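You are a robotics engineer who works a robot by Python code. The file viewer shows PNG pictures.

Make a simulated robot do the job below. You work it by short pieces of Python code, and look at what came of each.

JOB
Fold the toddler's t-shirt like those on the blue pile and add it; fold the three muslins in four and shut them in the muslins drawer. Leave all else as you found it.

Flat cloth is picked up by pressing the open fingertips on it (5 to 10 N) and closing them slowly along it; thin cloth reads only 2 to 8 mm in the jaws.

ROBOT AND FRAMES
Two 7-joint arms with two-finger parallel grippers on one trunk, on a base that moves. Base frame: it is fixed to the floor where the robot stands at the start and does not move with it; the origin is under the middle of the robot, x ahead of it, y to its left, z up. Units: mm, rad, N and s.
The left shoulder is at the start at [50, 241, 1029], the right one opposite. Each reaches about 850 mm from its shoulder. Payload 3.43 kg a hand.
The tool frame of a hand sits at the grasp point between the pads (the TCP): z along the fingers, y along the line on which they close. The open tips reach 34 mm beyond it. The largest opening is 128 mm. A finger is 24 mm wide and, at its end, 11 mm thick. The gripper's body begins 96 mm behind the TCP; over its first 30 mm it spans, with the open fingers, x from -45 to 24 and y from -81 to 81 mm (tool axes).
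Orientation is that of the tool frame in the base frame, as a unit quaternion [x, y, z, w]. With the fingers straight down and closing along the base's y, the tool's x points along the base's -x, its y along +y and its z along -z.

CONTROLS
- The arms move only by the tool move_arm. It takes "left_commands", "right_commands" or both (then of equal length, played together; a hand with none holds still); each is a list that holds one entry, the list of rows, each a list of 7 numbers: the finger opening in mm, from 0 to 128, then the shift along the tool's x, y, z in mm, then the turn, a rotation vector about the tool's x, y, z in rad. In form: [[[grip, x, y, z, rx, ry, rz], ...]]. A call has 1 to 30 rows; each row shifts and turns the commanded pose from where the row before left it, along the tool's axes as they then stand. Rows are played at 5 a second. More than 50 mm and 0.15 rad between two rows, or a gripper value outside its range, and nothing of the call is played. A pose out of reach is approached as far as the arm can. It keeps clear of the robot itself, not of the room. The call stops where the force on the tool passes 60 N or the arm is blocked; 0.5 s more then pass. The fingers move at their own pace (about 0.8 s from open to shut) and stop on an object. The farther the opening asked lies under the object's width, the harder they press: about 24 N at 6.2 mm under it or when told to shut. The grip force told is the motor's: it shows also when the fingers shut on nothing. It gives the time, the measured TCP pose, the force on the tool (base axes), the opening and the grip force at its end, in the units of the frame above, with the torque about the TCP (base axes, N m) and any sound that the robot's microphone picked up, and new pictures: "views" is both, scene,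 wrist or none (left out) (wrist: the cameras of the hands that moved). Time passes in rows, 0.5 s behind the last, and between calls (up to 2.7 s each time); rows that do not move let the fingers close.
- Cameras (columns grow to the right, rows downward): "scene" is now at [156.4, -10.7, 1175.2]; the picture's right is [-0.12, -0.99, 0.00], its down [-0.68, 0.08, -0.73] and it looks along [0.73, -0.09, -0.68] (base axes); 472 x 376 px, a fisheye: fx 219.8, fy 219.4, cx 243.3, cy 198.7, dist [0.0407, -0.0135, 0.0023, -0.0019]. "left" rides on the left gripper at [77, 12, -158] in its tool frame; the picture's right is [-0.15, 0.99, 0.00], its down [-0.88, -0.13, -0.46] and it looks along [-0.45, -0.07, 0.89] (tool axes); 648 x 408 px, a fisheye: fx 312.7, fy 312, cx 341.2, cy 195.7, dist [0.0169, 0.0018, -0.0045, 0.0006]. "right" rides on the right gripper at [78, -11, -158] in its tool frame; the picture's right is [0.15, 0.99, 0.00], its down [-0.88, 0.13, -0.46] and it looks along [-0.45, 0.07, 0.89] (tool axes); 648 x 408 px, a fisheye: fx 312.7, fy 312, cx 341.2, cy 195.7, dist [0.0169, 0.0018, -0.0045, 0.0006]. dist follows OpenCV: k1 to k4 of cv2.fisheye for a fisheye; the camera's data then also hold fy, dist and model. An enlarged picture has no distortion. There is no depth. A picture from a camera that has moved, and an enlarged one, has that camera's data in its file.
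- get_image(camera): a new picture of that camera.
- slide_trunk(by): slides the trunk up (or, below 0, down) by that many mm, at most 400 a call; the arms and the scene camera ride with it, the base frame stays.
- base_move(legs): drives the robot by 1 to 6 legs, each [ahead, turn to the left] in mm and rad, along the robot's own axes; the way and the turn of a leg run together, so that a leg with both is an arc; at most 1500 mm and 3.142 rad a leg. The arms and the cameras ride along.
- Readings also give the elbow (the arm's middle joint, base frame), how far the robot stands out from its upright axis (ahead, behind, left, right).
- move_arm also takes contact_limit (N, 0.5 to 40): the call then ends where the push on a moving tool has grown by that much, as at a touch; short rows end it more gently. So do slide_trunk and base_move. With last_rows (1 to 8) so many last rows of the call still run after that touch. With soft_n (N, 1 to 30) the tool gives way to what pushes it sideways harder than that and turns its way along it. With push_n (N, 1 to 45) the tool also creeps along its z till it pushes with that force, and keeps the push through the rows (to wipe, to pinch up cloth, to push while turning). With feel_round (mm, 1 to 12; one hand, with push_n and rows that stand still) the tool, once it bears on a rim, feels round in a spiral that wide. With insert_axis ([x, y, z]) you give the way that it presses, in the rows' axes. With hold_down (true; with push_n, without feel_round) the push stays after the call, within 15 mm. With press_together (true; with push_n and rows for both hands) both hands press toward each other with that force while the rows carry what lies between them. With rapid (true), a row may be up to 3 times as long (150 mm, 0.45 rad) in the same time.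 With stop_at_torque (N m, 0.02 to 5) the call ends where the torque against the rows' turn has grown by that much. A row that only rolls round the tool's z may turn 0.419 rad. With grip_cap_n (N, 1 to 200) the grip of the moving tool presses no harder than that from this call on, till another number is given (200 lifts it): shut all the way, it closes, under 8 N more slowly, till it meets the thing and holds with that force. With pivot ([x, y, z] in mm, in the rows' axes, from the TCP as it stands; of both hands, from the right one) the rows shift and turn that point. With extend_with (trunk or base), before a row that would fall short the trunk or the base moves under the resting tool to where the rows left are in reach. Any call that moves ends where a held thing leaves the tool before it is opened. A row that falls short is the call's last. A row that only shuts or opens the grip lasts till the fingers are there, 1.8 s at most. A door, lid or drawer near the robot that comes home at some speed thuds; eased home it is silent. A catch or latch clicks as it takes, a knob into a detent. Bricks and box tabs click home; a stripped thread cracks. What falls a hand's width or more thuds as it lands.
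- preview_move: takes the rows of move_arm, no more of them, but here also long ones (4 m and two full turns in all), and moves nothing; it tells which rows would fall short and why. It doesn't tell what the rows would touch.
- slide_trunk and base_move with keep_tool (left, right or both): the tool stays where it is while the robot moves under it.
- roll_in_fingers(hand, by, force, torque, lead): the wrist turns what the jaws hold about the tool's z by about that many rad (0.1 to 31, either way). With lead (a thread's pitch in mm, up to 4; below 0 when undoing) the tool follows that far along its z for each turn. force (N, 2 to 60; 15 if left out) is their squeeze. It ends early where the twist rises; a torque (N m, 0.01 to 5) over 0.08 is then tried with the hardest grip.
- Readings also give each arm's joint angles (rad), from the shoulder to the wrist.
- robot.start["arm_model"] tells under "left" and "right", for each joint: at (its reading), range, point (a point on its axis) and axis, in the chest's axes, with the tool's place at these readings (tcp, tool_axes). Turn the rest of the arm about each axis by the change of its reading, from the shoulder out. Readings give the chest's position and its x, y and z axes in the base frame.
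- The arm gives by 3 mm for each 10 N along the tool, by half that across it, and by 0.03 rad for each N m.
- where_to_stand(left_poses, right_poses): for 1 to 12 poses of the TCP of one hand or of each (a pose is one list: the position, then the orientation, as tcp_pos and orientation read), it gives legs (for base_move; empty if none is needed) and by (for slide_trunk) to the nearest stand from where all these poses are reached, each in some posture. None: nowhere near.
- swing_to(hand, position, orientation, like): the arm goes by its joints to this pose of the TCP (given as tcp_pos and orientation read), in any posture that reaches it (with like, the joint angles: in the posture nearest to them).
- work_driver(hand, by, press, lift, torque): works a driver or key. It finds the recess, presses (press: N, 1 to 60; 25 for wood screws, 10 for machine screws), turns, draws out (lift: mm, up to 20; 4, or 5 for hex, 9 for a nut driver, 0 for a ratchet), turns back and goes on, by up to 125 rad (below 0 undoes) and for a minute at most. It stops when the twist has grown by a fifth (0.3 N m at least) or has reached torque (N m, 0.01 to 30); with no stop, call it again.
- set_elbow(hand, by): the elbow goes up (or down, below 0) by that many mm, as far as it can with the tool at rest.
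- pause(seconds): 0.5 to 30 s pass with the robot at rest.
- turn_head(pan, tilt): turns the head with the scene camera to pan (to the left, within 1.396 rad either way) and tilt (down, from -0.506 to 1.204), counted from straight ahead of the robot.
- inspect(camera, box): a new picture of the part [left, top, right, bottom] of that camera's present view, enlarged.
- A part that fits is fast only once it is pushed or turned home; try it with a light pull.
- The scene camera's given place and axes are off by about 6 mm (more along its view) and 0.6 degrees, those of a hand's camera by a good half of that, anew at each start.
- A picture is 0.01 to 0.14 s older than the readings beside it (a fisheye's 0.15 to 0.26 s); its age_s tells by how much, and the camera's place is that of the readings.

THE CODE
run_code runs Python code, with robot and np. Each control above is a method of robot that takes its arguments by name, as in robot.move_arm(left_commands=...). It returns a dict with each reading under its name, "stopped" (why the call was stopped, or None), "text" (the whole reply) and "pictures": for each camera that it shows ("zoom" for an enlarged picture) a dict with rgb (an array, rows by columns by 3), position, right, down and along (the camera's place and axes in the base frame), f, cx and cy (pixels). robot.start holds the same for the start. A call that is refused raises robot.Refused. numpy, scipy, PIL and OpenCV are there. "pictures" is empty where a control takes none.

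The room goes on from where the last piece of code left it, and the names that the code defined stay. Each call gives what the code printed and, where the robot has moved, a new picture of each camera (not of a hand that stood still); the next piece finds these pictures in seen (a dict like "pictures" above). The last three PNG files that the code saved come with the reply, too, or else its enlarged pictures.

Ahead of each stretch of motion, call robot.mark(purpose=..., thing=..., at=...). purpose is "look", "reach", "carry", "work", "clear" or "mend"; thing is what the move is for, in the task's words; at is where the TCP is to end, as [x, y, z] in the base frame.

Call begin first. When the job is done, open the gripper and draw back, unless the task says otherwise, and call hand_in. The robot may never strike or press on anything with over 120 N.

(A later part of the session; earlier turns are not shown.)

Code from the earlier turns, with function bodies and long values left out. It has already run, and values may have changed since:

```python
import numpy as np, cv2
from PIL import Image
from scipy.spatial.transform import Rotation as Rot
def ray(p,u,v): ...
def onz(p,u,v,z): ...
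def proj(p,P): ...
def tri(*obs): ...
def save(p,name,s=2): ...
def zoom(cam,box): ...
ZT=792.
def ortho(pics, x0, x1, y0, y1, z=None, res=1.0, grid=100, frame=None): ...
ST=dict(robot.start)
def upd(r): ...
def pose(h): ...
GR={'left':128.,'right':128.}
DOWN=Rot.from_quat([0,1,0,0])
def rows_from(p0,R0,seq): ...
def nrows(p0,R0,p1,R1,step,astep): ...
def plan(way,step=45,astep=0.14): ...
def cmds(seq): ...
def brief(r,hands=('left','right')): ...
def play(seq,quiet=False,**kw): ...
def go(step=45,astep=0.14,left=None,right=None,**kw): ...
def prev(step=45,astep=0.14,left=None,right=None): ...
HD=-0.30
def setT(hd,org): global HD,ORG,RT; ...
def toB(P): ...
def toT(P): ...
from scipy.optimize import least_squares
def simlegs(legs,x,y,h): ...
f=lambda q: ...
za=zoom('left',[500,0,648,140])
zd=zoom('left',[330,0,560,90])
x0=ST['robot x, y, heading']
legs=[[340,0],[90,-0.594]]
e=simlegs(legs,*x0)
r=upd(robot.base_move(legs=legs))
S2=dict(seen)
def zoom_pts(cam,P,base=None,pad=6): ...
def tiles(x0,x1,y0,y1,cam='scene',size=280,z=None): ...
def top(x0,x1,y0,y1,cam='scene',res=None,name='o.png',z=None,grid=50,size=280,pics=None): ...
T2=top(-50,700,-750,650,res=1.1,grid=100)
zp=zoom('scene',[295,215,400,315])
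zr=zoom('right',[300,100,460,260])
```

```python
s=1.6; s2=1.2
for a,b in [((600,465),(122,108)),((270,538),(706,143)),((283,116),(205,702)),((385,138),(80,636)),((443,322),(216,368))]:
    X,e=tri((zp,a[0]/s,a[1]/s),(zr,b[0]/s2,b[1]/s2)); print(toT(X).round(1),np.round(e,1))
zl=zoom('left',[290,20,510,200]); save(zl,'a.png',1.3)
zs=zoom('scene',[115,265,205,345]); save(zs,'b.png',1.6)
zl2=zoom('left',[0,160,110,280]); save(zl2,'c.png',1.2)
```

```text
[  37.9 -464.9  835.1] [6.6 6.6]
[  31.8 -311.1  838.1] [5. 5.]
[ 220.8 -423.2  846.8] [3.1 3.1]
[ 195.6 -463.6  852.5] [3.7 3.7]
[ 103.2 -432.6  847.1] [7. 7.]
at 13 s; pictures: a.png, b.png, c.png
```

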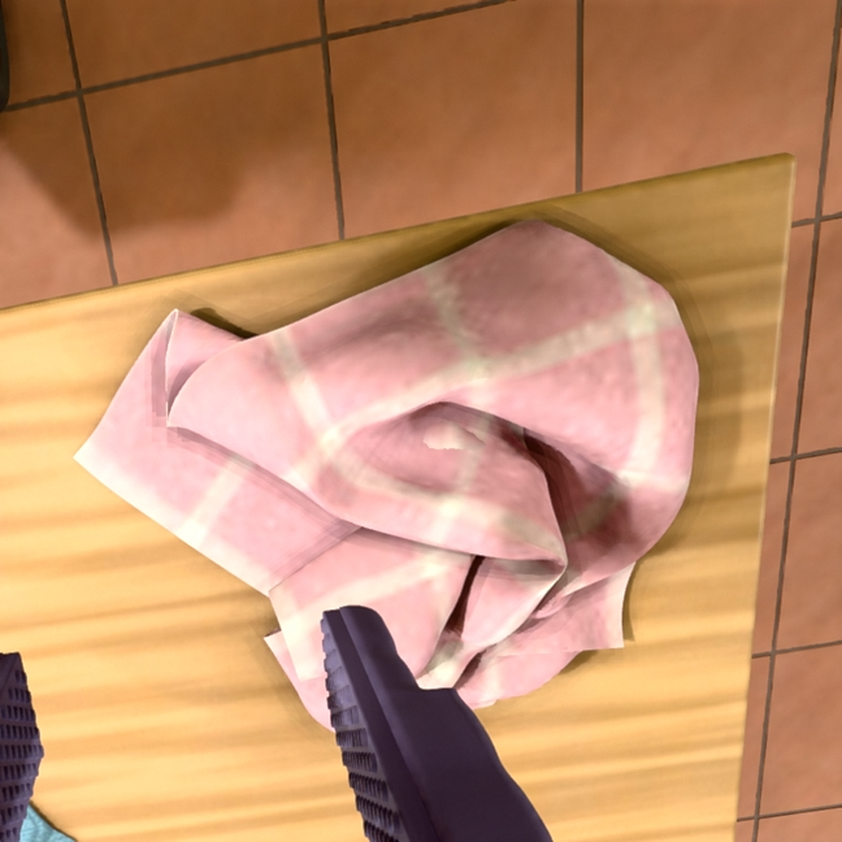

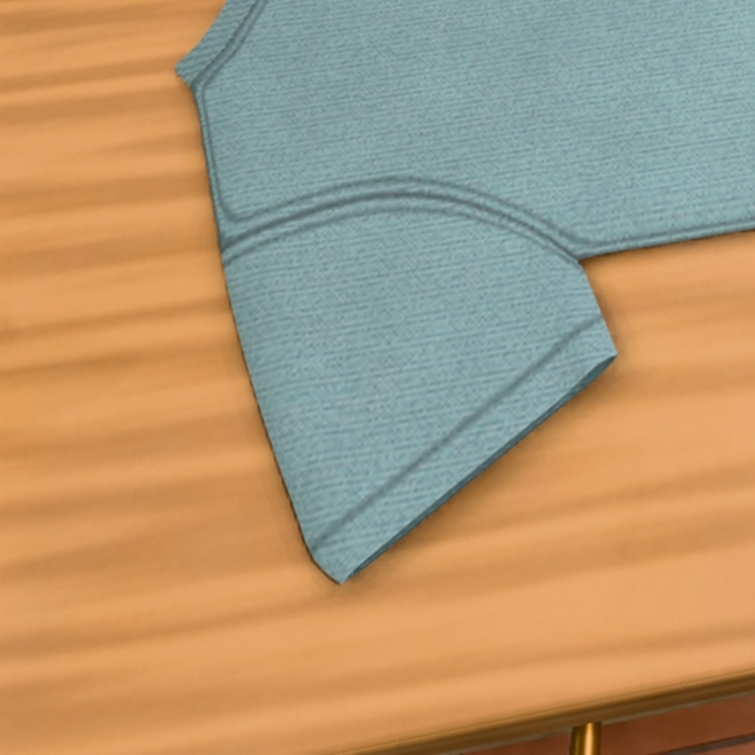

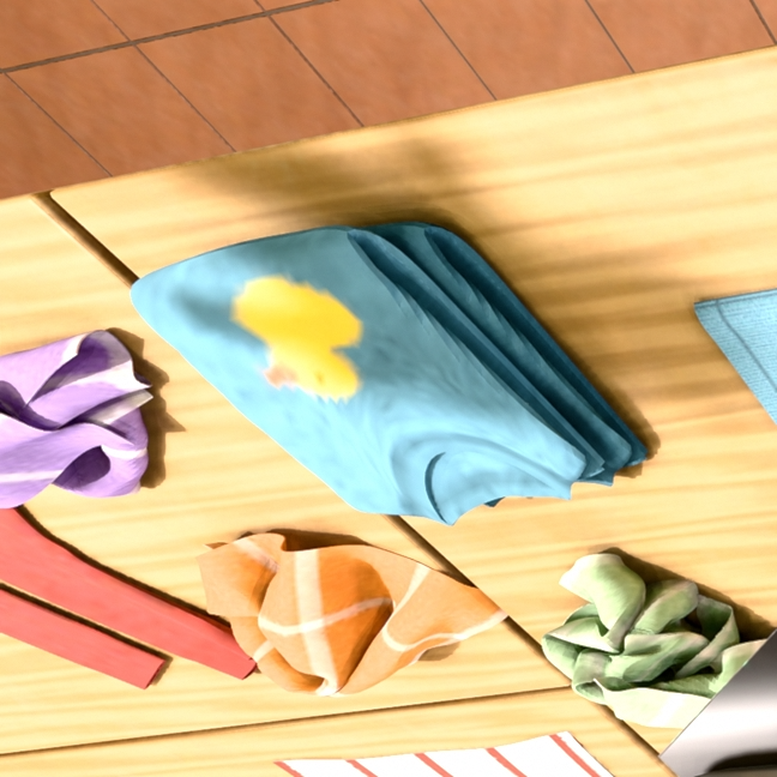

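```python
def tool_pts(h,L):
    p,R=pose(h); return p+R.apply(np.array(L,float))
def mark_img(p,P,s=1,col=(255,0,0),im=None):
    im=cv2.resize(p['rgb'],None,fx=s,fy=s,interpolation=cv2.INTER_CUBIC) if im is None else im
    for uv in proj(p,np.array(P)).reshape(-1,3-1):
        cv2.circle(im,(int(round((uv[0]+.5)*s-.5)),int(round((uv[1]+.5)*s-.5))),2,col,-1)
    return im
ims=[]
for h in ('left','right'):
    w=ST[h+'_grip_width']/2
    P=tool_pts(h,[[x,sg*(w+d),34] for x in(-12,12) for sg in(-1,1) for d in (0,11)])
    z=zoom_pts(h,P,pad=15); ims.append(mark_img(z,P))
Image.fromarray(np.hstack(ims)).save('a.png')
A=ortho(tiles(-30,400,-520,500,cam='left',size=200),-30,400,-520,500,res=1,frame=toB,grid=100)
B=ortho(tiles(-30,400,-520,500,cam='right',size=200),-30,400,-520,500,res=1,frame=toB,grid=100)
C=ortho(T2,-30,400,-520,500,res=1,frame=toB,grid=100)
Image.fromarray(np.vstack([A,B,C])).save('b.png')
```

```text
at 13 s; pictures: a.png, b.png
```

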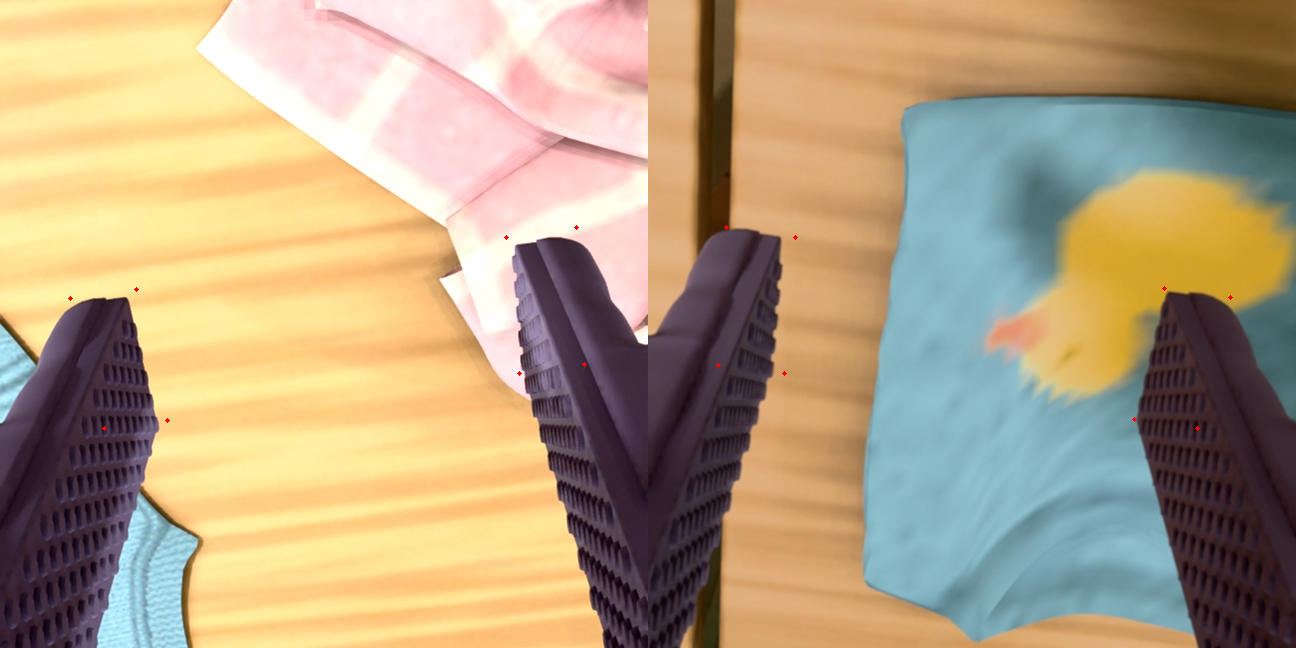

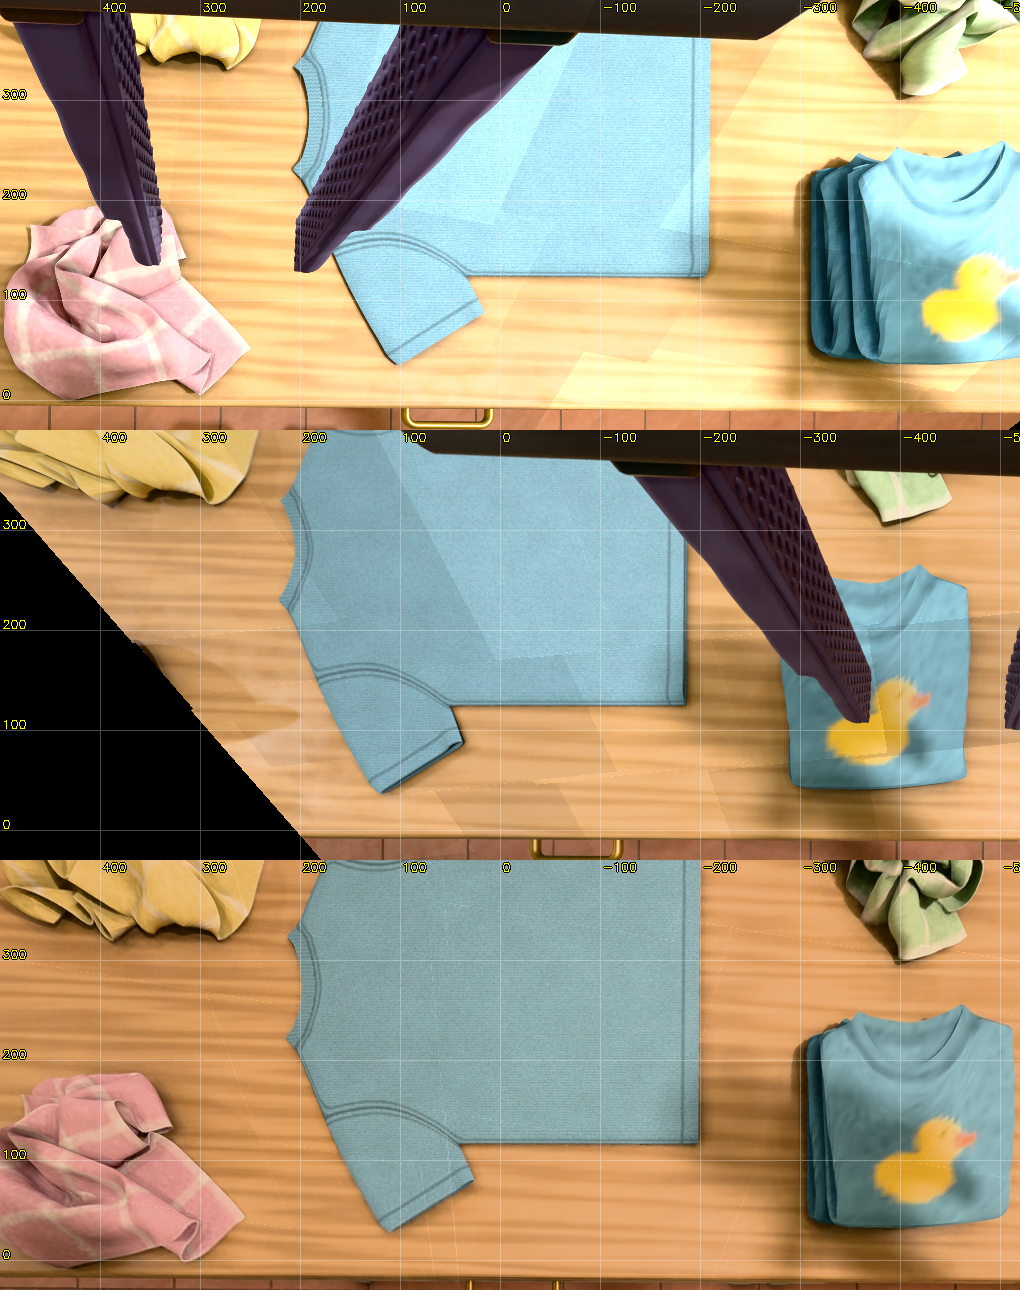

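```python
import copy
CAL={c:np.zeros(6) for c in('scene','left','right')}
def cor(p,c):
    q=dict(p); M=np.stack([p['right'],p['down'],p['along']],1)
    U,_,Vt=np.linalg.svd(M); M=U@Vt
    M2=M@Rot.from_rotvec(c[:3]).as_matrix()
    q['position']=np.array(p['position'])+M@c[3:]; q['right'],q['down'],q['along']=M2.T
    return q
obsT={'left':[(123,-208),(36,102),(85,17),(125,31),(231,208),(334,207),(304,-404)],
'right':[(125,-185),(37,119),(88,36),(124,50),(230,221),(334,219),(307,-385)],
'scene':[(117,-199),(29,110),(80,27),(117,41),(220,213),(324,212),(297,-401)]}
OBS=[]
for c in obsT:
    for i,(x,y) in enumerate(obsT[c]): OBS.append((c,S2[c],i,proj(S2[c],toB([x,y,792]))))
FIX=[]   # (camera, picture, known base point, pixel, sigma_px)
for h in('left','right'):
    for sg in(-1,1):
        P=tool_pts(h,[0,sg*30,34]); FIX.append((h,S2[h],P,proj(S2[h],P),1.5))
names=['scene','left','right']
def fit(zprior=None):
    def res(q):
        C={c:q[6*i:6*i+6] for i,c in enumerate(names)}; z=q[18]; zg=q[19]; XY=q[20:].reshape(-1,2); r=[]
        for c,p,i,uv in OBS:
            r+=list((proj(cor(p,C[c]),toB([*XY[i],z if i<6 else zg]))-uv)/0.5)
        for c,p,P,uv,sg in FIX: r+=list((proj(cor(p,C[c]),P)-uv)/sg)
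        for c in names:
            k=1 if c=='scene' else .55
            r+=list(C[c][:3]/(.007*k))+list(C[c][3:]/(np.array([4,4,7])*k))
        if zprior: r.append((z-zprior[0])/zprior[1])
        return np.array(r)
    q0=np.r_[np.zeros(18),800,800,np.array(obsT['scene'],float).ravel()]
    s=least_squares(res,q0,x_scale=np.r_[[.01,.01,.01,1,1,1]*3,np.ones(len(q0)-18)]); q=s.x
    for i,c in enumerate(names): CAL[c]=q[6*i:6*i+6]; print(c,CAL[c].round(4))
    print('z',q[18:20].round(1),'cost',s.cost.round(1)); print(q[20:].reshape(-1,2).round(1))
fit()
def zoom(cam,box): return cor(robot.inspect(camera=cam,box=[int(b) for b in box])['pictures']['zoom'],CAL[cam])
def pic(cam): return cor(robot.get_image(camera=cam)['pictures'][cam],CAL[cam])
def zoom_pts(cam,P,base=None,pad=6):
    base=base or pic(cam)
    uv=proj(base,np.array(P)); h,w=base['rgb'].shape[:2]
    return zoom(cam,[max(0,uv[:,0].min()-pad),max(0,uv[:,1].min()-pad),min(w,uv[:,0].max()+pad),min(h,uv[:,1].max()+pad)])
def tiles(x0,x1,y0,y1,cam='scene',size=280,z=None):
    z=ZT if z is None else z
    base=pic(cam); out=[base]
    nx=int(np.ceil((x1-x0)/size)); ny=int(np.ceil((y1-y0)/size))
    xs=np.linspace(x0,x1,nx+1); ys=np.linspace(y0,y1,ny+1)
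    for i in range(nx):
        for j in range(ny):
            try: out.append(zoom_pts(cam,[toB([x,y,z]) for x in xs[i:i+2] for y in ys[j:j+2]],base,pad=3))
            except Exception as e: pass
    return out
zpc=cor(zp,CAL['scene']); zrc=cor(zr,CAL['right'])
for a,b in [((600,465),(122,108)),((270,538),(706,143)),((283,116),(205,702)),((385,138),(80,636)),((443,322),(216,368))]:
    X,e=tri((zpc,a[0]/1.6,a[1]/1.6),(zrc,b[0]/1.2,b[1]/1.2)); print(toT(X).round(1),np.round(e,1))
ZT=800.
_=top(-20,560,-540,260,z=802,res=0.8)
_=top(0,260,-520,-260,z=845,res=0.4,name='pile.png',grid=20)
```

```text
scene [ 6.4000e-03 -7.6000e-03  5.5000e-03 -5.0680e-01 -1.4472e+00  6.7398e+00]
left [-2.900e-03 -4.000e-04 -0.000e+00  9.400e-02 -5.816e-01  6.814e-01]
right [-0.      0.0058  0.0021 -1.1364  0.034  -1.5871]
z [805.3 804.5] cost 11.4
[[ 119.7 -190.8]
 [  34.9  108.6]
 [  83.4   26.8]
 [ 120.5   40.7]
 [ 223.5  210.8]
 [ 324.6  209.5]
 [ 296.4 -385.6]]
[  44.5 -464.   825.3] [2. 2.]
[  36.8 -307.   834.2] [0.5 0.5]
[ 230.3 -421.1  838.8] [0.4 0.4]
[ 205.6 -463.   842.8] [0.9 0.9]
[ 110.8 -430.9  838.3] [3.2 3.2]
at 13 s; pictures: o.png, pile.png
```

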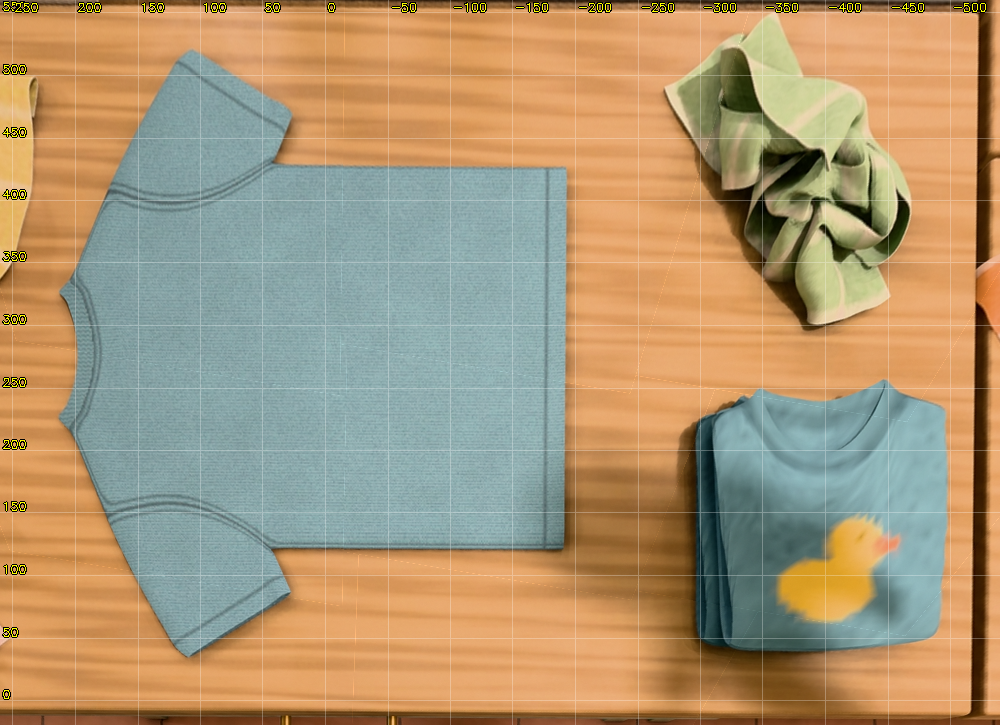

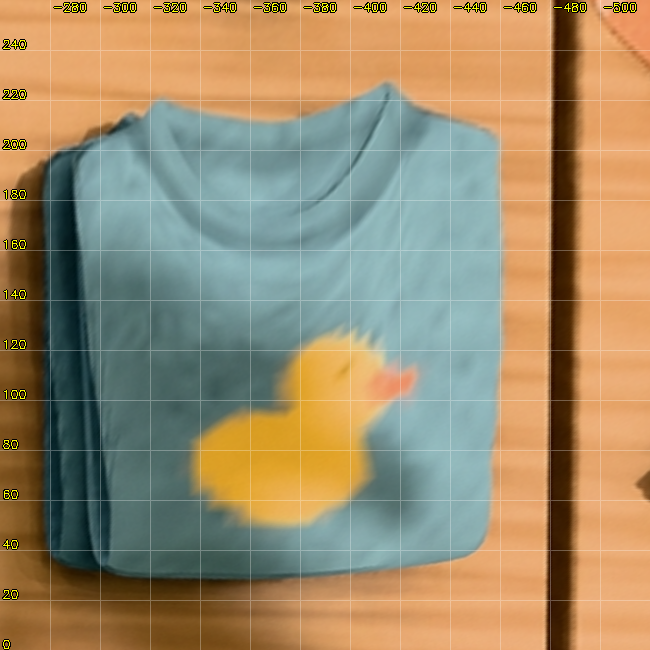

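```python
def ori(yaw=0,lx=0,ly=0):
    """table frame. yaw deg; lx: fingers lean to point toward +x (deg); ly: toward +y"""
    return RT*Rot.from_rotvec(np.radians([ly,-lx,0]))*Rot.from_euler('z',yaw,degrees=True)*DOWN
def W(x,y,h,R,g=None,n=1):
    """waypoint for the fingertips at table x,y and height h over the table"""
    return (toB([x,y,ZT+h])-R.apply([0,0,34]),R,g,n)
def tip(h):
    p,R=pose(h); t=toT(p+R.apply([0,0,34])); t[2]-=ZT; return t
def pv(left=None,right=None):
    way={h:w for h,w in (('left',left),('right',right)) if w is not None}
    r=robot.preview_move(**cmds(plan(way,1e4,10))); print(r['text']); return r
def brief(r,hands=('left','right')):
    s='t=%.1f stopped=%s'%(r.get('time',-1),r.get('stopped'))
    for h in hands:
        s+='\n  %s tip=%s F=%s w=%.1f gf=%.1f q=%s'%(h,np.round(tip(h),1),np.round(RT.inv().apply(r[h+'_wrist_force']),1),r[h+'_grip_width'],r[h+'_grasp_force'],np.round(r[h+'_joint angles'],2))
    for l in r['text'].split('\n'):
        if any(k in l for k in('sound','heard','short','microphone','thud','click')): s+='\n  '+l
    print(s)
x,y,h=ST['robot x, y, heading']; print('robot',toT([x,y,0]),h-HD)
for yl,yr in((-90,90),(90,-90)):
    print(yl,yr)
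    _=pv(left=[W(60,92,30,ori(yl)),W(60,92,0,ori(yl)),W(-20,92,40,ori(yl)),W(220,92,20,ori(yl,-35)),W(380,92,0,ori(yl)),W(410,92,0,ori(yl))],
     right=[W(135,-171,30,ori(yr)),W(135,-171,0,ori(yr)),W(45,-171,30,ori(yr)),W(150,-171,20,ori(yr,-35)),W(310,-171,0,ori(yr)),W(350,-171,0,ori(yr))])
```

```text
robot [-245.84206138  -62.41387109    0.        ] -0.039000000000000035
-90 90
left hand would fall short: row 3 (row 3: joint 4 at its end (1 is at the shoulder); short by 41.0 mm and 0.0 rad; another posture of the arm reaches the last pose; with extend_with the robot looks for a place from which the rows are in reach)
right hand would fall short: row 1, 2, 3, 4, 5, 6 (row 1: joint 7 at its end (1 is at the shoulder); short by 83.0 mm and 0.384 rad; another posture of the arm reaches the last pose; with extend_with the robot looks for a place from which the rows are in reach)
90 -90
left hand would fall short: row 3, 4 (row 3: joint 6, 7 at its end (1 is at the shoulder); short by 58.0 mm and 0.0 rad; another posture of the arm reaches the last pose; with extend_with the robot looks for a place from which the rows are in reach)
at 13 s; pictures: scene
```

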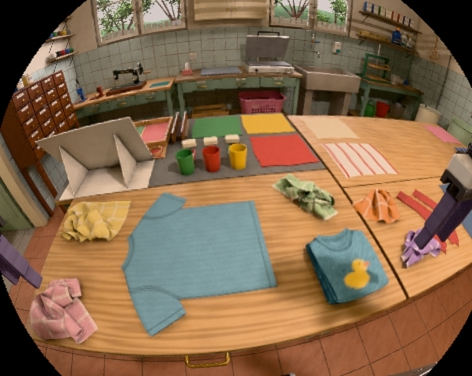

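```python
AM=robot.start['arm_model']
def chest():
    return np.array(ST['chest position'],float), np.array(ST['chest axes'],float).T
def fk(h,q):
    m=AM[h]; R=np.eye(3); t=np.zeros(3); pts=[]
    for i in range(7):
        a=np.array(m['axis'][i]); a=a/np.linalg.norm(a); p=np.array(m['point'][i]); pts.append(R@p+t)
        Ri=cv2.Rodrigues(a*(q[i]-m['at'][i]))[0]; t=R@(p-Ri@p)+t; R=R@Ri
    return R@np.array(m['tcp'])+t, R@np.array(m['tool_axes']).T, pts
def ik(h,P,R,q0=None,ch=None):
    c,M=ch or chest(); p=M.T@(np.array(P)-c); Rr=M.T@R.as_matrix(); rg=np.array(AM[h]['range'])
    q0=np.clip(np.array(ST[h+'_joint angles'] if q0 is None else q0),rg[:,0]+.03,rg[:,1]-.03)
    def f(q):
        t,Rq,_=fk(h,q); return np.r_[t-p,200*Rot.from_matrix(Rr.T@Rq).as_rotvec(),0.5*(q-q0)]
    s=least_squares(f,q0,bounds=(rg[:,0]+.02,rg[:,1]-.02),max_nfev=60)
    return s.x,np.linalg.norm(s.fun[:6])
c,M=chest()
for h in('left','right'): print(M@fk(h,ST[h+'_joint angles'])[0]+c,ST[h+'_tcp_pos'])
for x in(420,440,460):
    print(x);_=pv(left=[W(60,92,30,ori(-90)),W(x,92,0,ori(-90))],right=[W(135,-171,30,ori(-90)),W(x-50,-171,0,ori(-90))])
_=pv(left=[W(60,92,30,ori(-90)),W(60,92,0,ori(-90)),W(20,92,30,ori(-90)),W(-20,92,40,ori(-90,-15)),W(220,92,20,ori(-90,-35))],
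     right=[W(135,-171,30,ori(-90)),W(135,-171,0,ori(-90)),W(95,-171,20,ori(-90)),W(45,-171,30,ori(-90,-15)),W(150,-171,20,ori(-90,-35))])
```

```text
[ 878.98150777  347.39404812 1044.32142219] [880.7, 347.0, 1044.1]
[ 635.05678933 -349.56125278 1052.09058366] [635.5, -349.3, 1051.3]
420
left hand would fall short: row 2 (row 2: the arm is stretched; short by 3.0 mm and 0.0 rad; the last pose is in reach with the trunk moved by -50.0 mm; with extend_with the robot looks for a place from which the rows are in reach)
440
left hand would fall short: row 2 (row 2: the arm is stretched; short by 23.0 mm and 0.0 rad; no clear posture reaches the last pose from here; it does with the base 100.0 mm ahead and 0.0 to the left; it does with the tool turned by [-0.157, -0.506, 0.0] rad about the base axes; with extend_with the robot looks for a place from which the rows are in reach)
right hand would fall short: row 2 (row 2: the arm is stretched; short by 4.0 mm and 0.0 rad; the last pose is in reach with the trunk moved by -50.0 mm; with extend_with the robot looks for a place from which the rows are in reach)
460
left hand would fall short: row 2 (row 2: joint 4 at its end (1 is at the shoulder); short by 45.0 mm and 0.0 rad; no clear posture reaches the last pose from here; it does with the base 100.0 mm ahead and 0.0 to the left; it does with the tool turned by [-0.157, -0.506, 0.0] rad about the base axes; with extend_with the robot looks for a place from which the rows are in reach)
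right hand would fall short: row 2 (row 2: the arm is stretched; short by 25.0 mm and 0.0 rad; no clear posture reaches the last pose from here; it does with the base 100.0 mm ahead and 0.0 to the left; it does with the tool turned by [0.244, -0.471, 0.0] rad about the base axes; with extend_with the robot looks for a place from which the rows are in reach)
every row is in reach
at 13 s; pictures: scene
```

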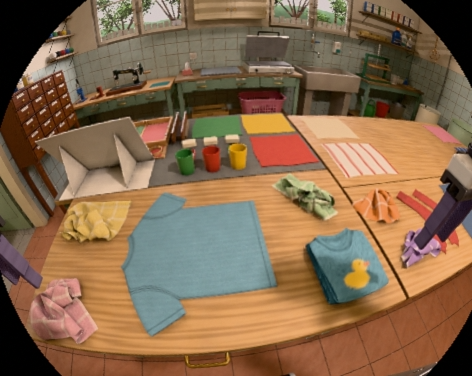

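```python
robot.mark(purpose='reach',thing='t-shirt: near cuff and near hem corner',at=list(W(60,90,20,ori(-90))[0]))
r=go(left=[W(62,90,20,ori(-90),40)],right=[W(136,-170,20,ori(-90),40)])
def handview(h,name=None,rad=70,s=1,hh=0):
    t=tip(h); P=[toB([t[0]+a,t[1]+b,ZT+hh]) for a in(-rad,rad) for b in(-rad,rad)]
    z=zoom_pts(h,P,pad=0)
    if name: save(z,name,s)
    return z
zl=handview('left'); zr=handview('right')
ims=[]
for h,z in(('left',zl),('right',zr)):
    w=ST[h+'_grip_width']/2; P=tool_pts(h,[[x,sg*(w+d),34] for x in(-12,12) for sg in(-1,1) for d in (0,11)]); P[:,2]=803
    ims.append(mark_img(z,P))
Image.fromarray(np.hstack(ims)).save('a.png')
```

```text
t=15.9 stopped=None
  left tip=[61.5 89.6 18.6] F=[-0.1  0.5  0.2] w=40.1 gf=0.1 q=[ 1.21  0.85 -1.44  2.37  1.3  -1.64 -0.04]
  right tip=[ 139.  -166.1   20.2] F=[ 0.1 -0.4 -0.4] w=39.9 gf=0.1 q=[ 1.45  0.53 -1.62  1.94 -1.71  1.5  -0.19]
at 16 s; pictures: scene, right, left, a.png
```

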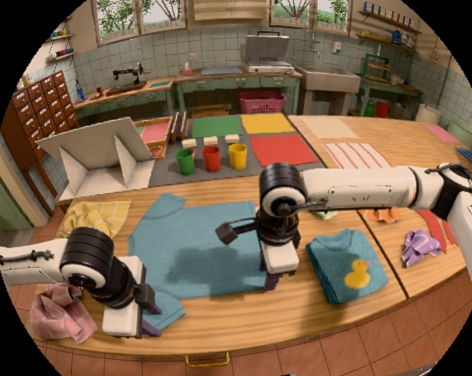

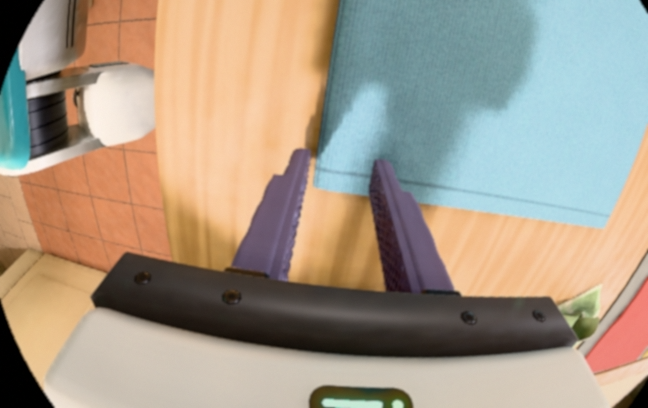

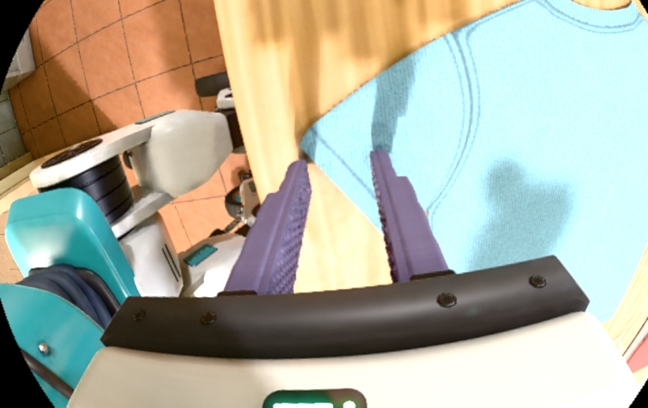

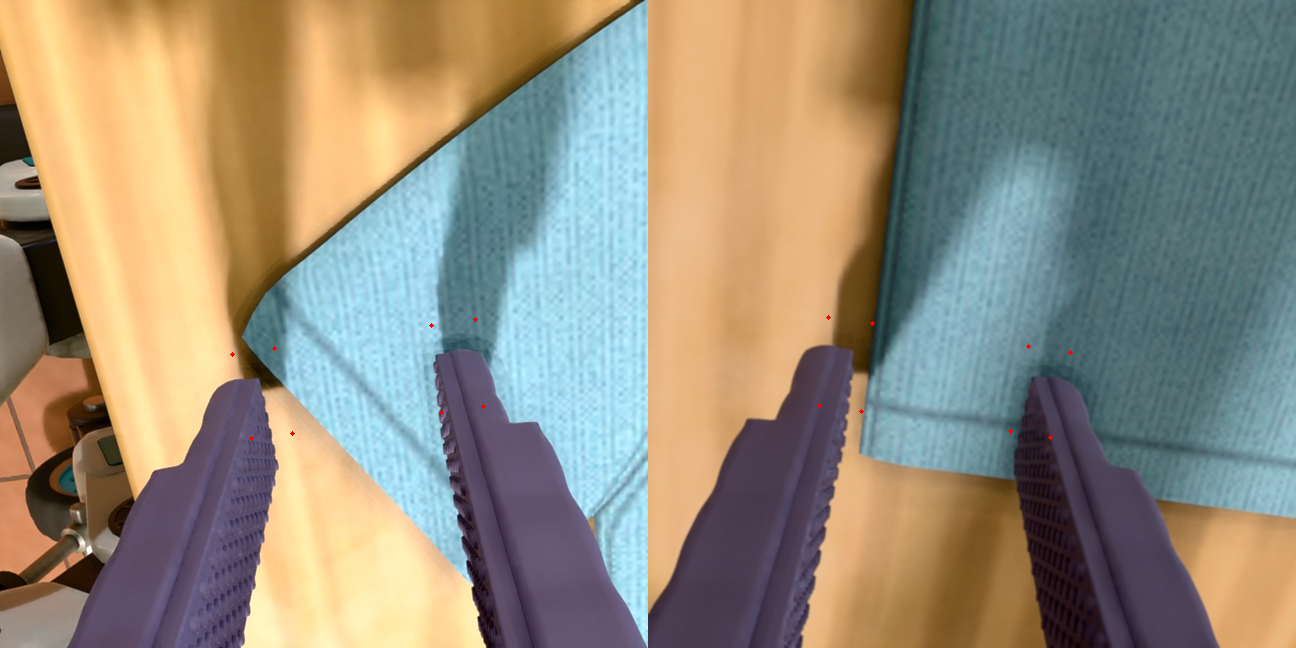

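```python
def pinch(tg,push=7,wait=4,dg=5,**kw):
    """tg: {hand:(x,y,h,R)}; descend to h, creep to the push, close slowly"""
    seq=plan({h:[W(*v)] for h,v in tg.items()},step=20)
    n=int(np.ceil(max(GR[h] for h in tg)/dg))
    for h in seq:
        g,p,R=seq[h][-1]
        seq[h]+=[(g,p,R)]*wait+[(g*(1-(k+1)/n),p,R) for k in range(n)]+[(0,p,R)]*2
    return play(seq,push_n=push,**kw)
robot.mark(purpose='work',thing='t-shirt: pinch the near side',at=list(W(61,91,0,ori(-90))[0]))
r=pinch({'left':(61,91,8,ori(-90)),'right':(135,-170,8,ori(-90))})
print(r['text'])
def both(name='a.png',rad=70,hh=0,hands=('left','right')):
    zs=[handview(h,rad=rad,hh=hh) for h in hands]; Image.fromarray(np.hstack([z['rgb'] for z in zs])).save(name); return zs
_=both()
```

```text
t=25.5 stopped=None
  left tip=[60.8 89.4  1.4] F=[ 1.6 -0.4  7.8] w=2.8 gf=24.8 q=[ 1.17  0.85 -1.46  2.34  1.25 -1.62 -0.05]
  right tip=[ 135.  -170.9    2.4] F=[1.4 0.1 7.7] w=4.5 gf=4.7 q=[ 1.41  0.55 -1.65  1.96 -1.77  1.47 -0.18]
time: 25.5
left_tcp_pos: [815.8, 155.1, 835.4]
left_orientation: [0.804, 0.595, 0.002, -0.001]
left_wrist_force: [1.4, -0.8, 7.8]
left_mean force: [0.65, -0.09, 6.73]
left_moment: [0.02, -0.07, 0.02]
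left_grip_width: 2.8
left_grasp_force: 24.8
left_joint angles: [1.169, 0.848, -1.461, 2.344, 1.248, -1.62, -0.052]
left_elbow: [870.3, 452.4, 1063.9]
right_tcp_pos: [809.5, -115.2, 836.4]
right_orientation: [0.805, 0.593, 0.003, 0.005]
right_wrist_force: [1.4, -0.3, 7.7]
right_mean force: [0.96, -0.12, 6.61]
right_moment: [-0.05, -0.1, 0.01]
right_grip_width: 4.5
right_grasp_force: 4.7
right_joint angles: [1.414, 0.546, -1.651, 1.963, -1.768, 1.471, -0.18]
right_elbow: [654.3, -370.2, 1102.9]
left joints allow a turn about the tool's z of: [2.967, -3.142]
right joints allow a turn about the tool's z of: [3.316, -2.793]
trunk travel left (down, up): [-320.0, 81.0]
robot x, y, heading: [478.3, 100.8, -0.339]
stands out: [450.0, 280.0, 522.0, 443.0]
chest position: [476.4, 102.1, 1149.1]
chest axes: [[0.9421, -0.3354, 0.0007], [0.3354, 0.9421, 0.0], [-0.0007, 0.0002, 1.0]]
head pan, tilt: [-0.122, 0.752]
stops so far: 1
at 26 s; pictures: scene, right, left, a.png
```

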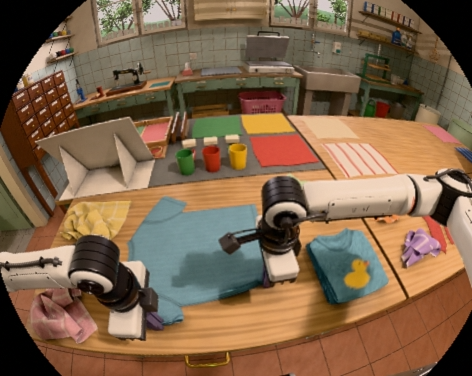

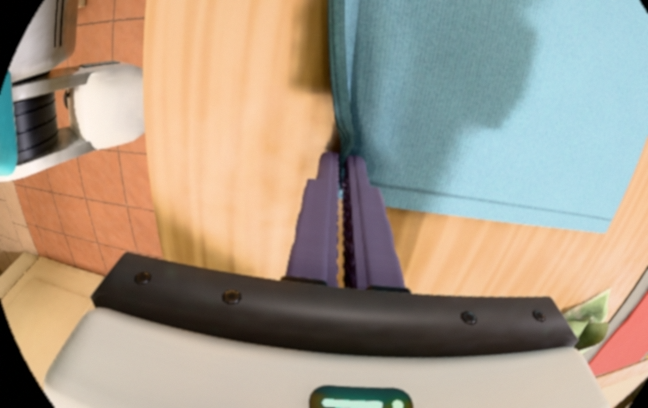

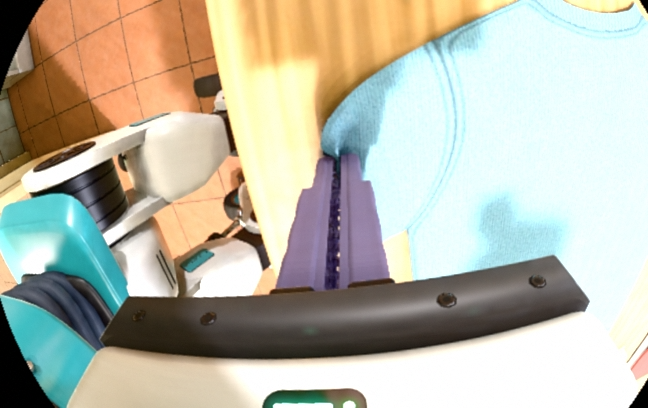

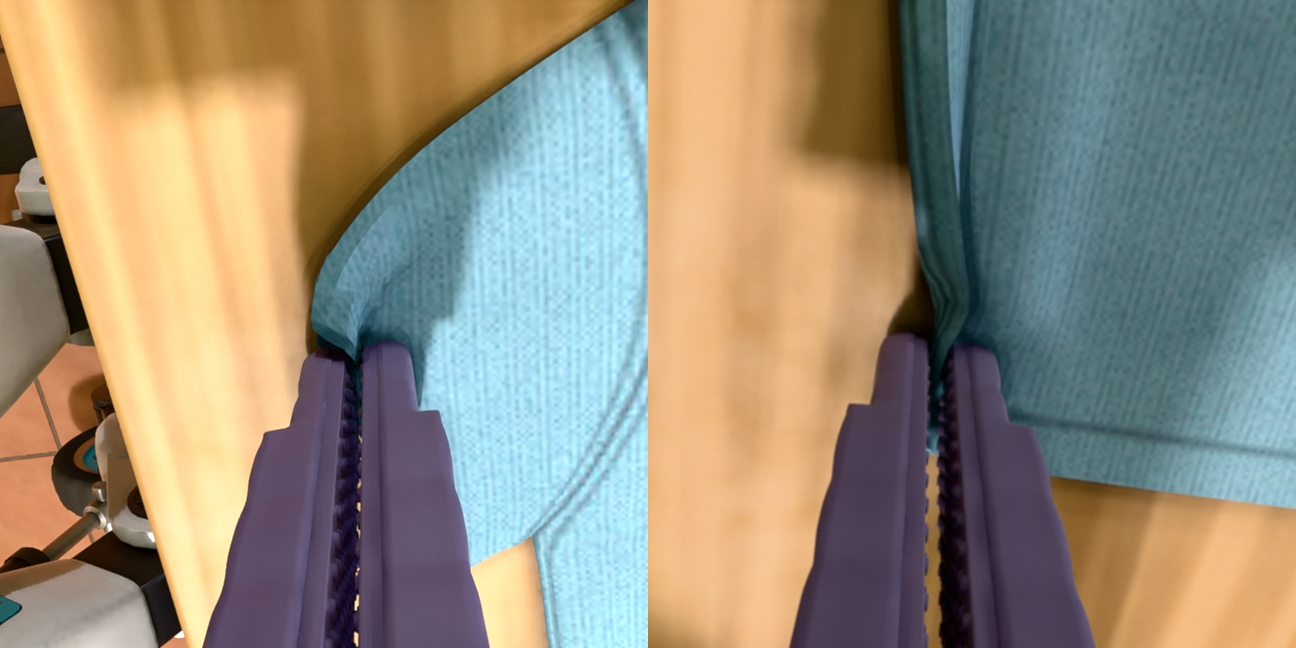

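```python
robot.mark(purpose='work',thing='t-shirt: draw it closer by the lifted near side',at=list(W(-20,91,30,ori(-90,-15))[0]))
r=go(left=[W(55,90,14,ori(-90),0,2),W(-20,90,30,ori(-90,-15),0)],right=[W(129,-171,14,ori(-90),0,2),W(54,-171,26,ori(-90,-15),0)],step=16)
_=both()
_=top(-60,500,-260,300,z=803,res=0.7)
```

```text
t=27.3 stopped=None
  left tip=[-21.9  90.6  29.1] F=[ 0.3 -1.5 -0.2] w=3.0 gf=24.1 q=[ 1.16  0.86 -1.4   2.4   1.56 -1.67 -0.  ]
  right tip=[  50.4 -171.1   22.1] F=[0.7 0.3 0.4] w=2.6 gf=23.5 q=[ 1.39  0.56 -1.6   2.   -1.49  1.57 -0.17]
at 27 s; pictures: scene, right, left, a.png, o.png
```

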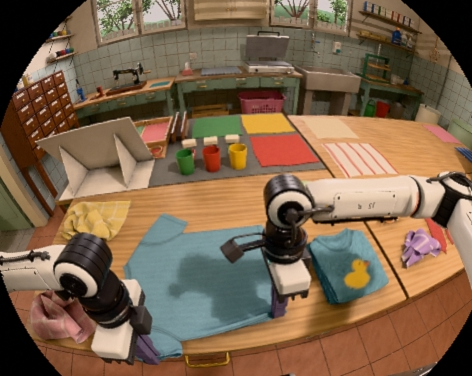

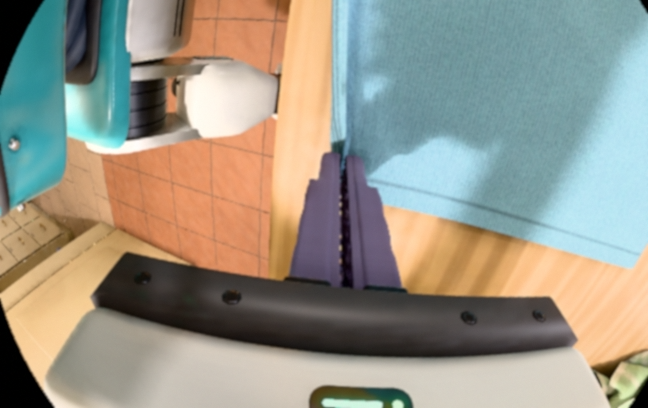

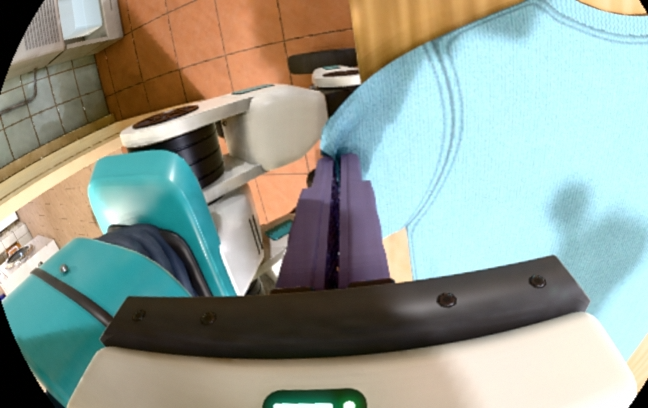

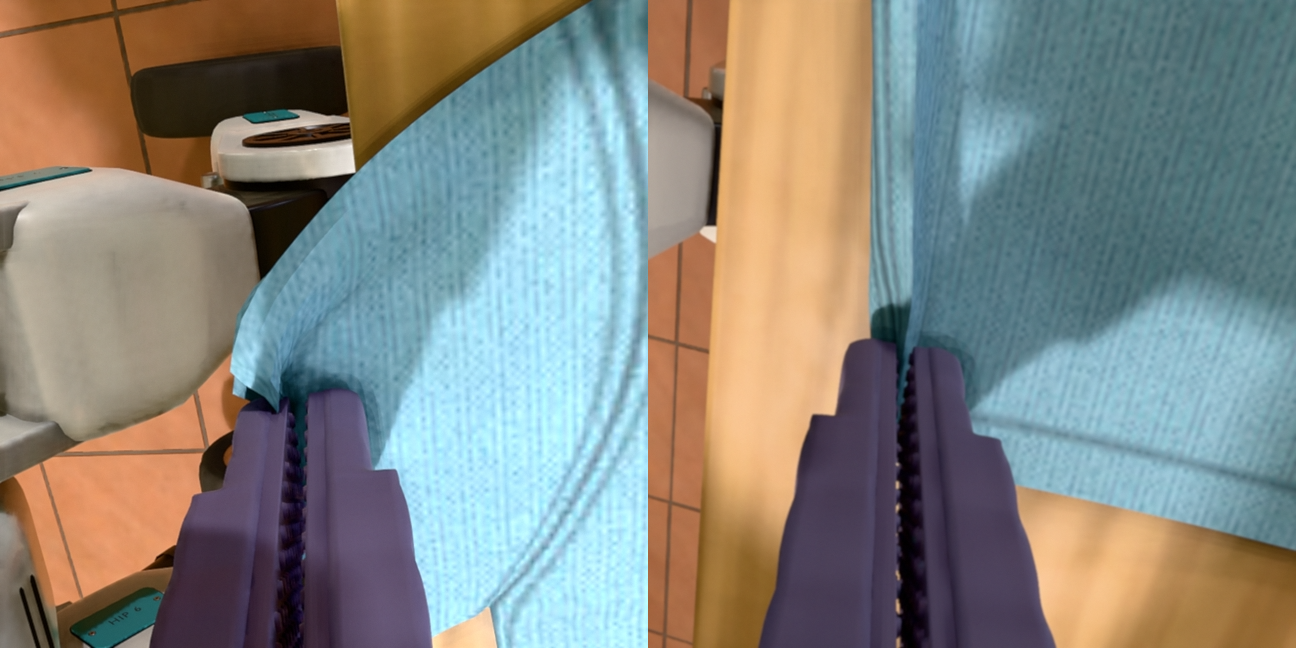

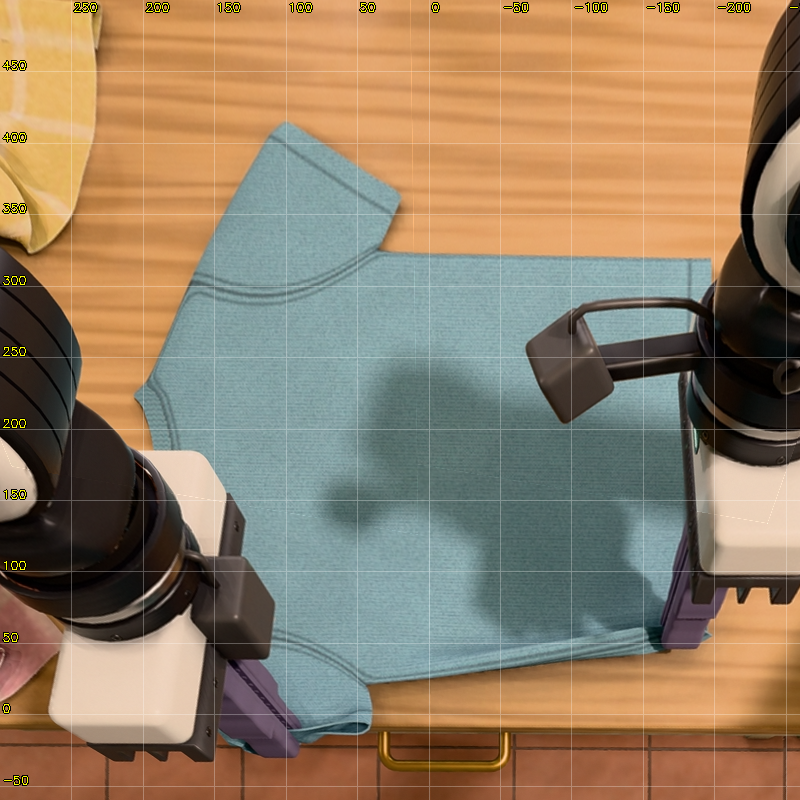

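```python
L=[W(15,90,66,ori(-90,-17),0,3),W(84,90,84,ori(-90,-25),0,4),W(150,90,56,ori(-90,-35),0,4),W(186,90,17,ori(-90,-42),0,4)]
Rr=[W(60,-171,28,ori(-90,-17),0,3),W(82,-171,35,ori(-90,-25),0,4),W(103,-171,28,ori(-90,-35),0,4),W(114,-171,16,ori(-90,-42),0,4)]
_=pv(left=L,right=Rr)
robot.mark(purpose='work',thing='t-shirt: fold the near side in',at=list(L[-1][0]))
r=go(left=L,right=Rr,step=30)
_=both()
_=top(-60,500,-260,300,z=803,res=0.7)
```

```text
every row is in reach
t=30.9 stopped=None
  left tip=[188.2  91.   17.4] F=[-0.7 -0.5  0. ] w=3.0 gf=24.1 q=[ 1.38  0.29 -1.68  0.81  1.94 -1.95 -0.96]
  right tip=[ 117.1 -170.5   17.4] F=[ 0.2  0.2 -0.1] w=2.6 gf=23.9 q=[ 1.36  0.26 -1.66  1.13 -1.15  1.84 -0.7 ]
at 31 s; pictures: scene, right, left, a.png, o.png
```

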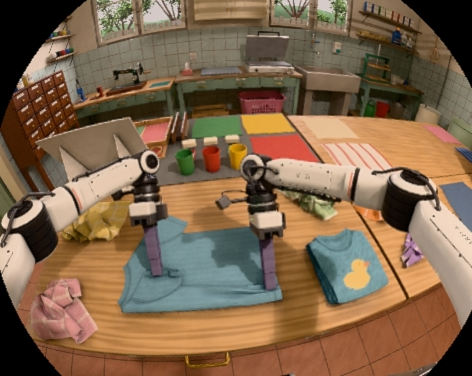

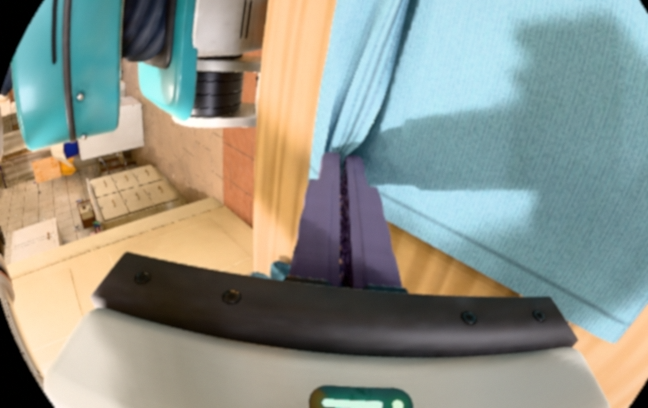

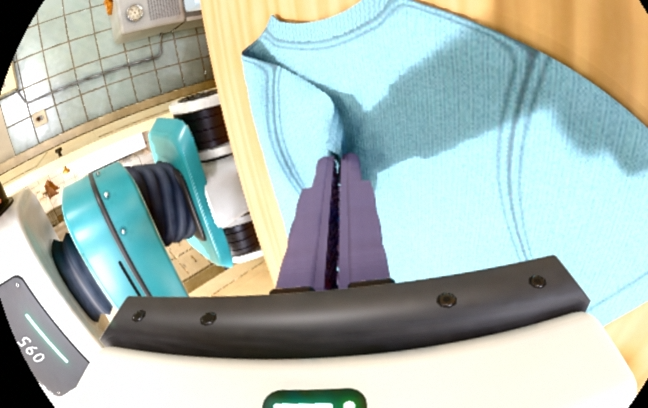

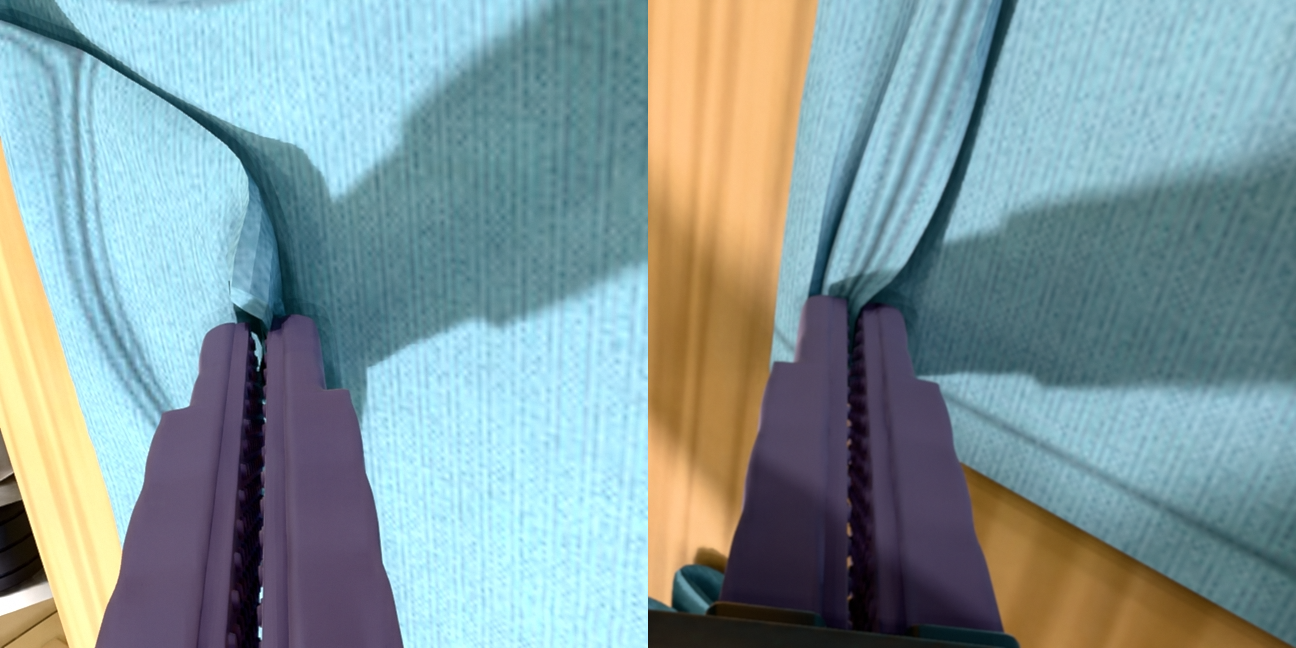

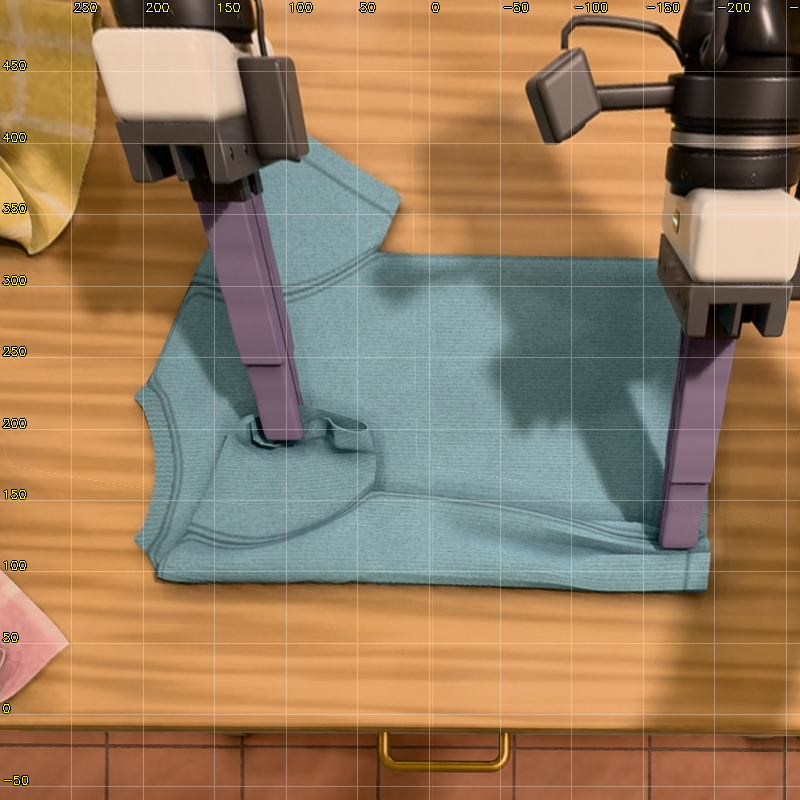

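```python
robot.mark(purpose='clear',thing='t-shirt: near side',at=list(W(215,91,45,ori(-90,-33))[0]))
L=[W(190,91,21,ori(-90,-42),20,3),W(215,91,45,ori(-90,-33),26,3)]
Rr=[W(119,-171,21,ori(-90,-42),20,3),W(144,-171,45,ori(-90,-33),26,3)]
r=go(left=L,right=Rr,step=30,quiet=True)
robot.mark(purpose='reach',thing='t-shirt: far cuff and far hem corner',at=list(W(388,83,20,ori(-90))[0]))
r=go(left=[W(330,85,50,ori(-90,0),40),W(388,83,20,ori(-90),40)],right=[W(255,-175,50,ori(-90,0),40),W(304,-176,20,ori(-90),40)])
def aim(hands=('left','right'),hh=3,rad=70,name='a.png'):
    ims=[]
    for h in hands:
        z=handview(h,rad=rad,hh=hh)
        w=ST[h+'_grip_width']/2; P=tool_pts(h,[[x,sg*(w+d),34] for x in(-12,12) for sg in(-1,1) for d in (0,11)]); P[:,2]=ZT+hh
        ims.append(mark_img(z,P))
    Image.fromarray(np.hstack(ims)).save(name)
aim()
_=top(-60,500,-260,300,z=803,res=0.7)
```

```text
t=34.8 stopped=None
  left tip=[387.1  82.5  20.4] F=[-0.   0.1  0.2] w=39.6 gf=0.0 q=[ 1.5   0.23 -1.65  0.72  1.6  -1.46 -1.04]
  right tip=[ 301.1 -173.4   17.1] F=[-0.6  0.1  0.1] w=40.0 gf=0.1 q=[ 1.5   0.29 -1.66  1.18 -1.58  1.44 -0.73]
at 35 s; pictures: scene, right, left, a.png, o.png
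```

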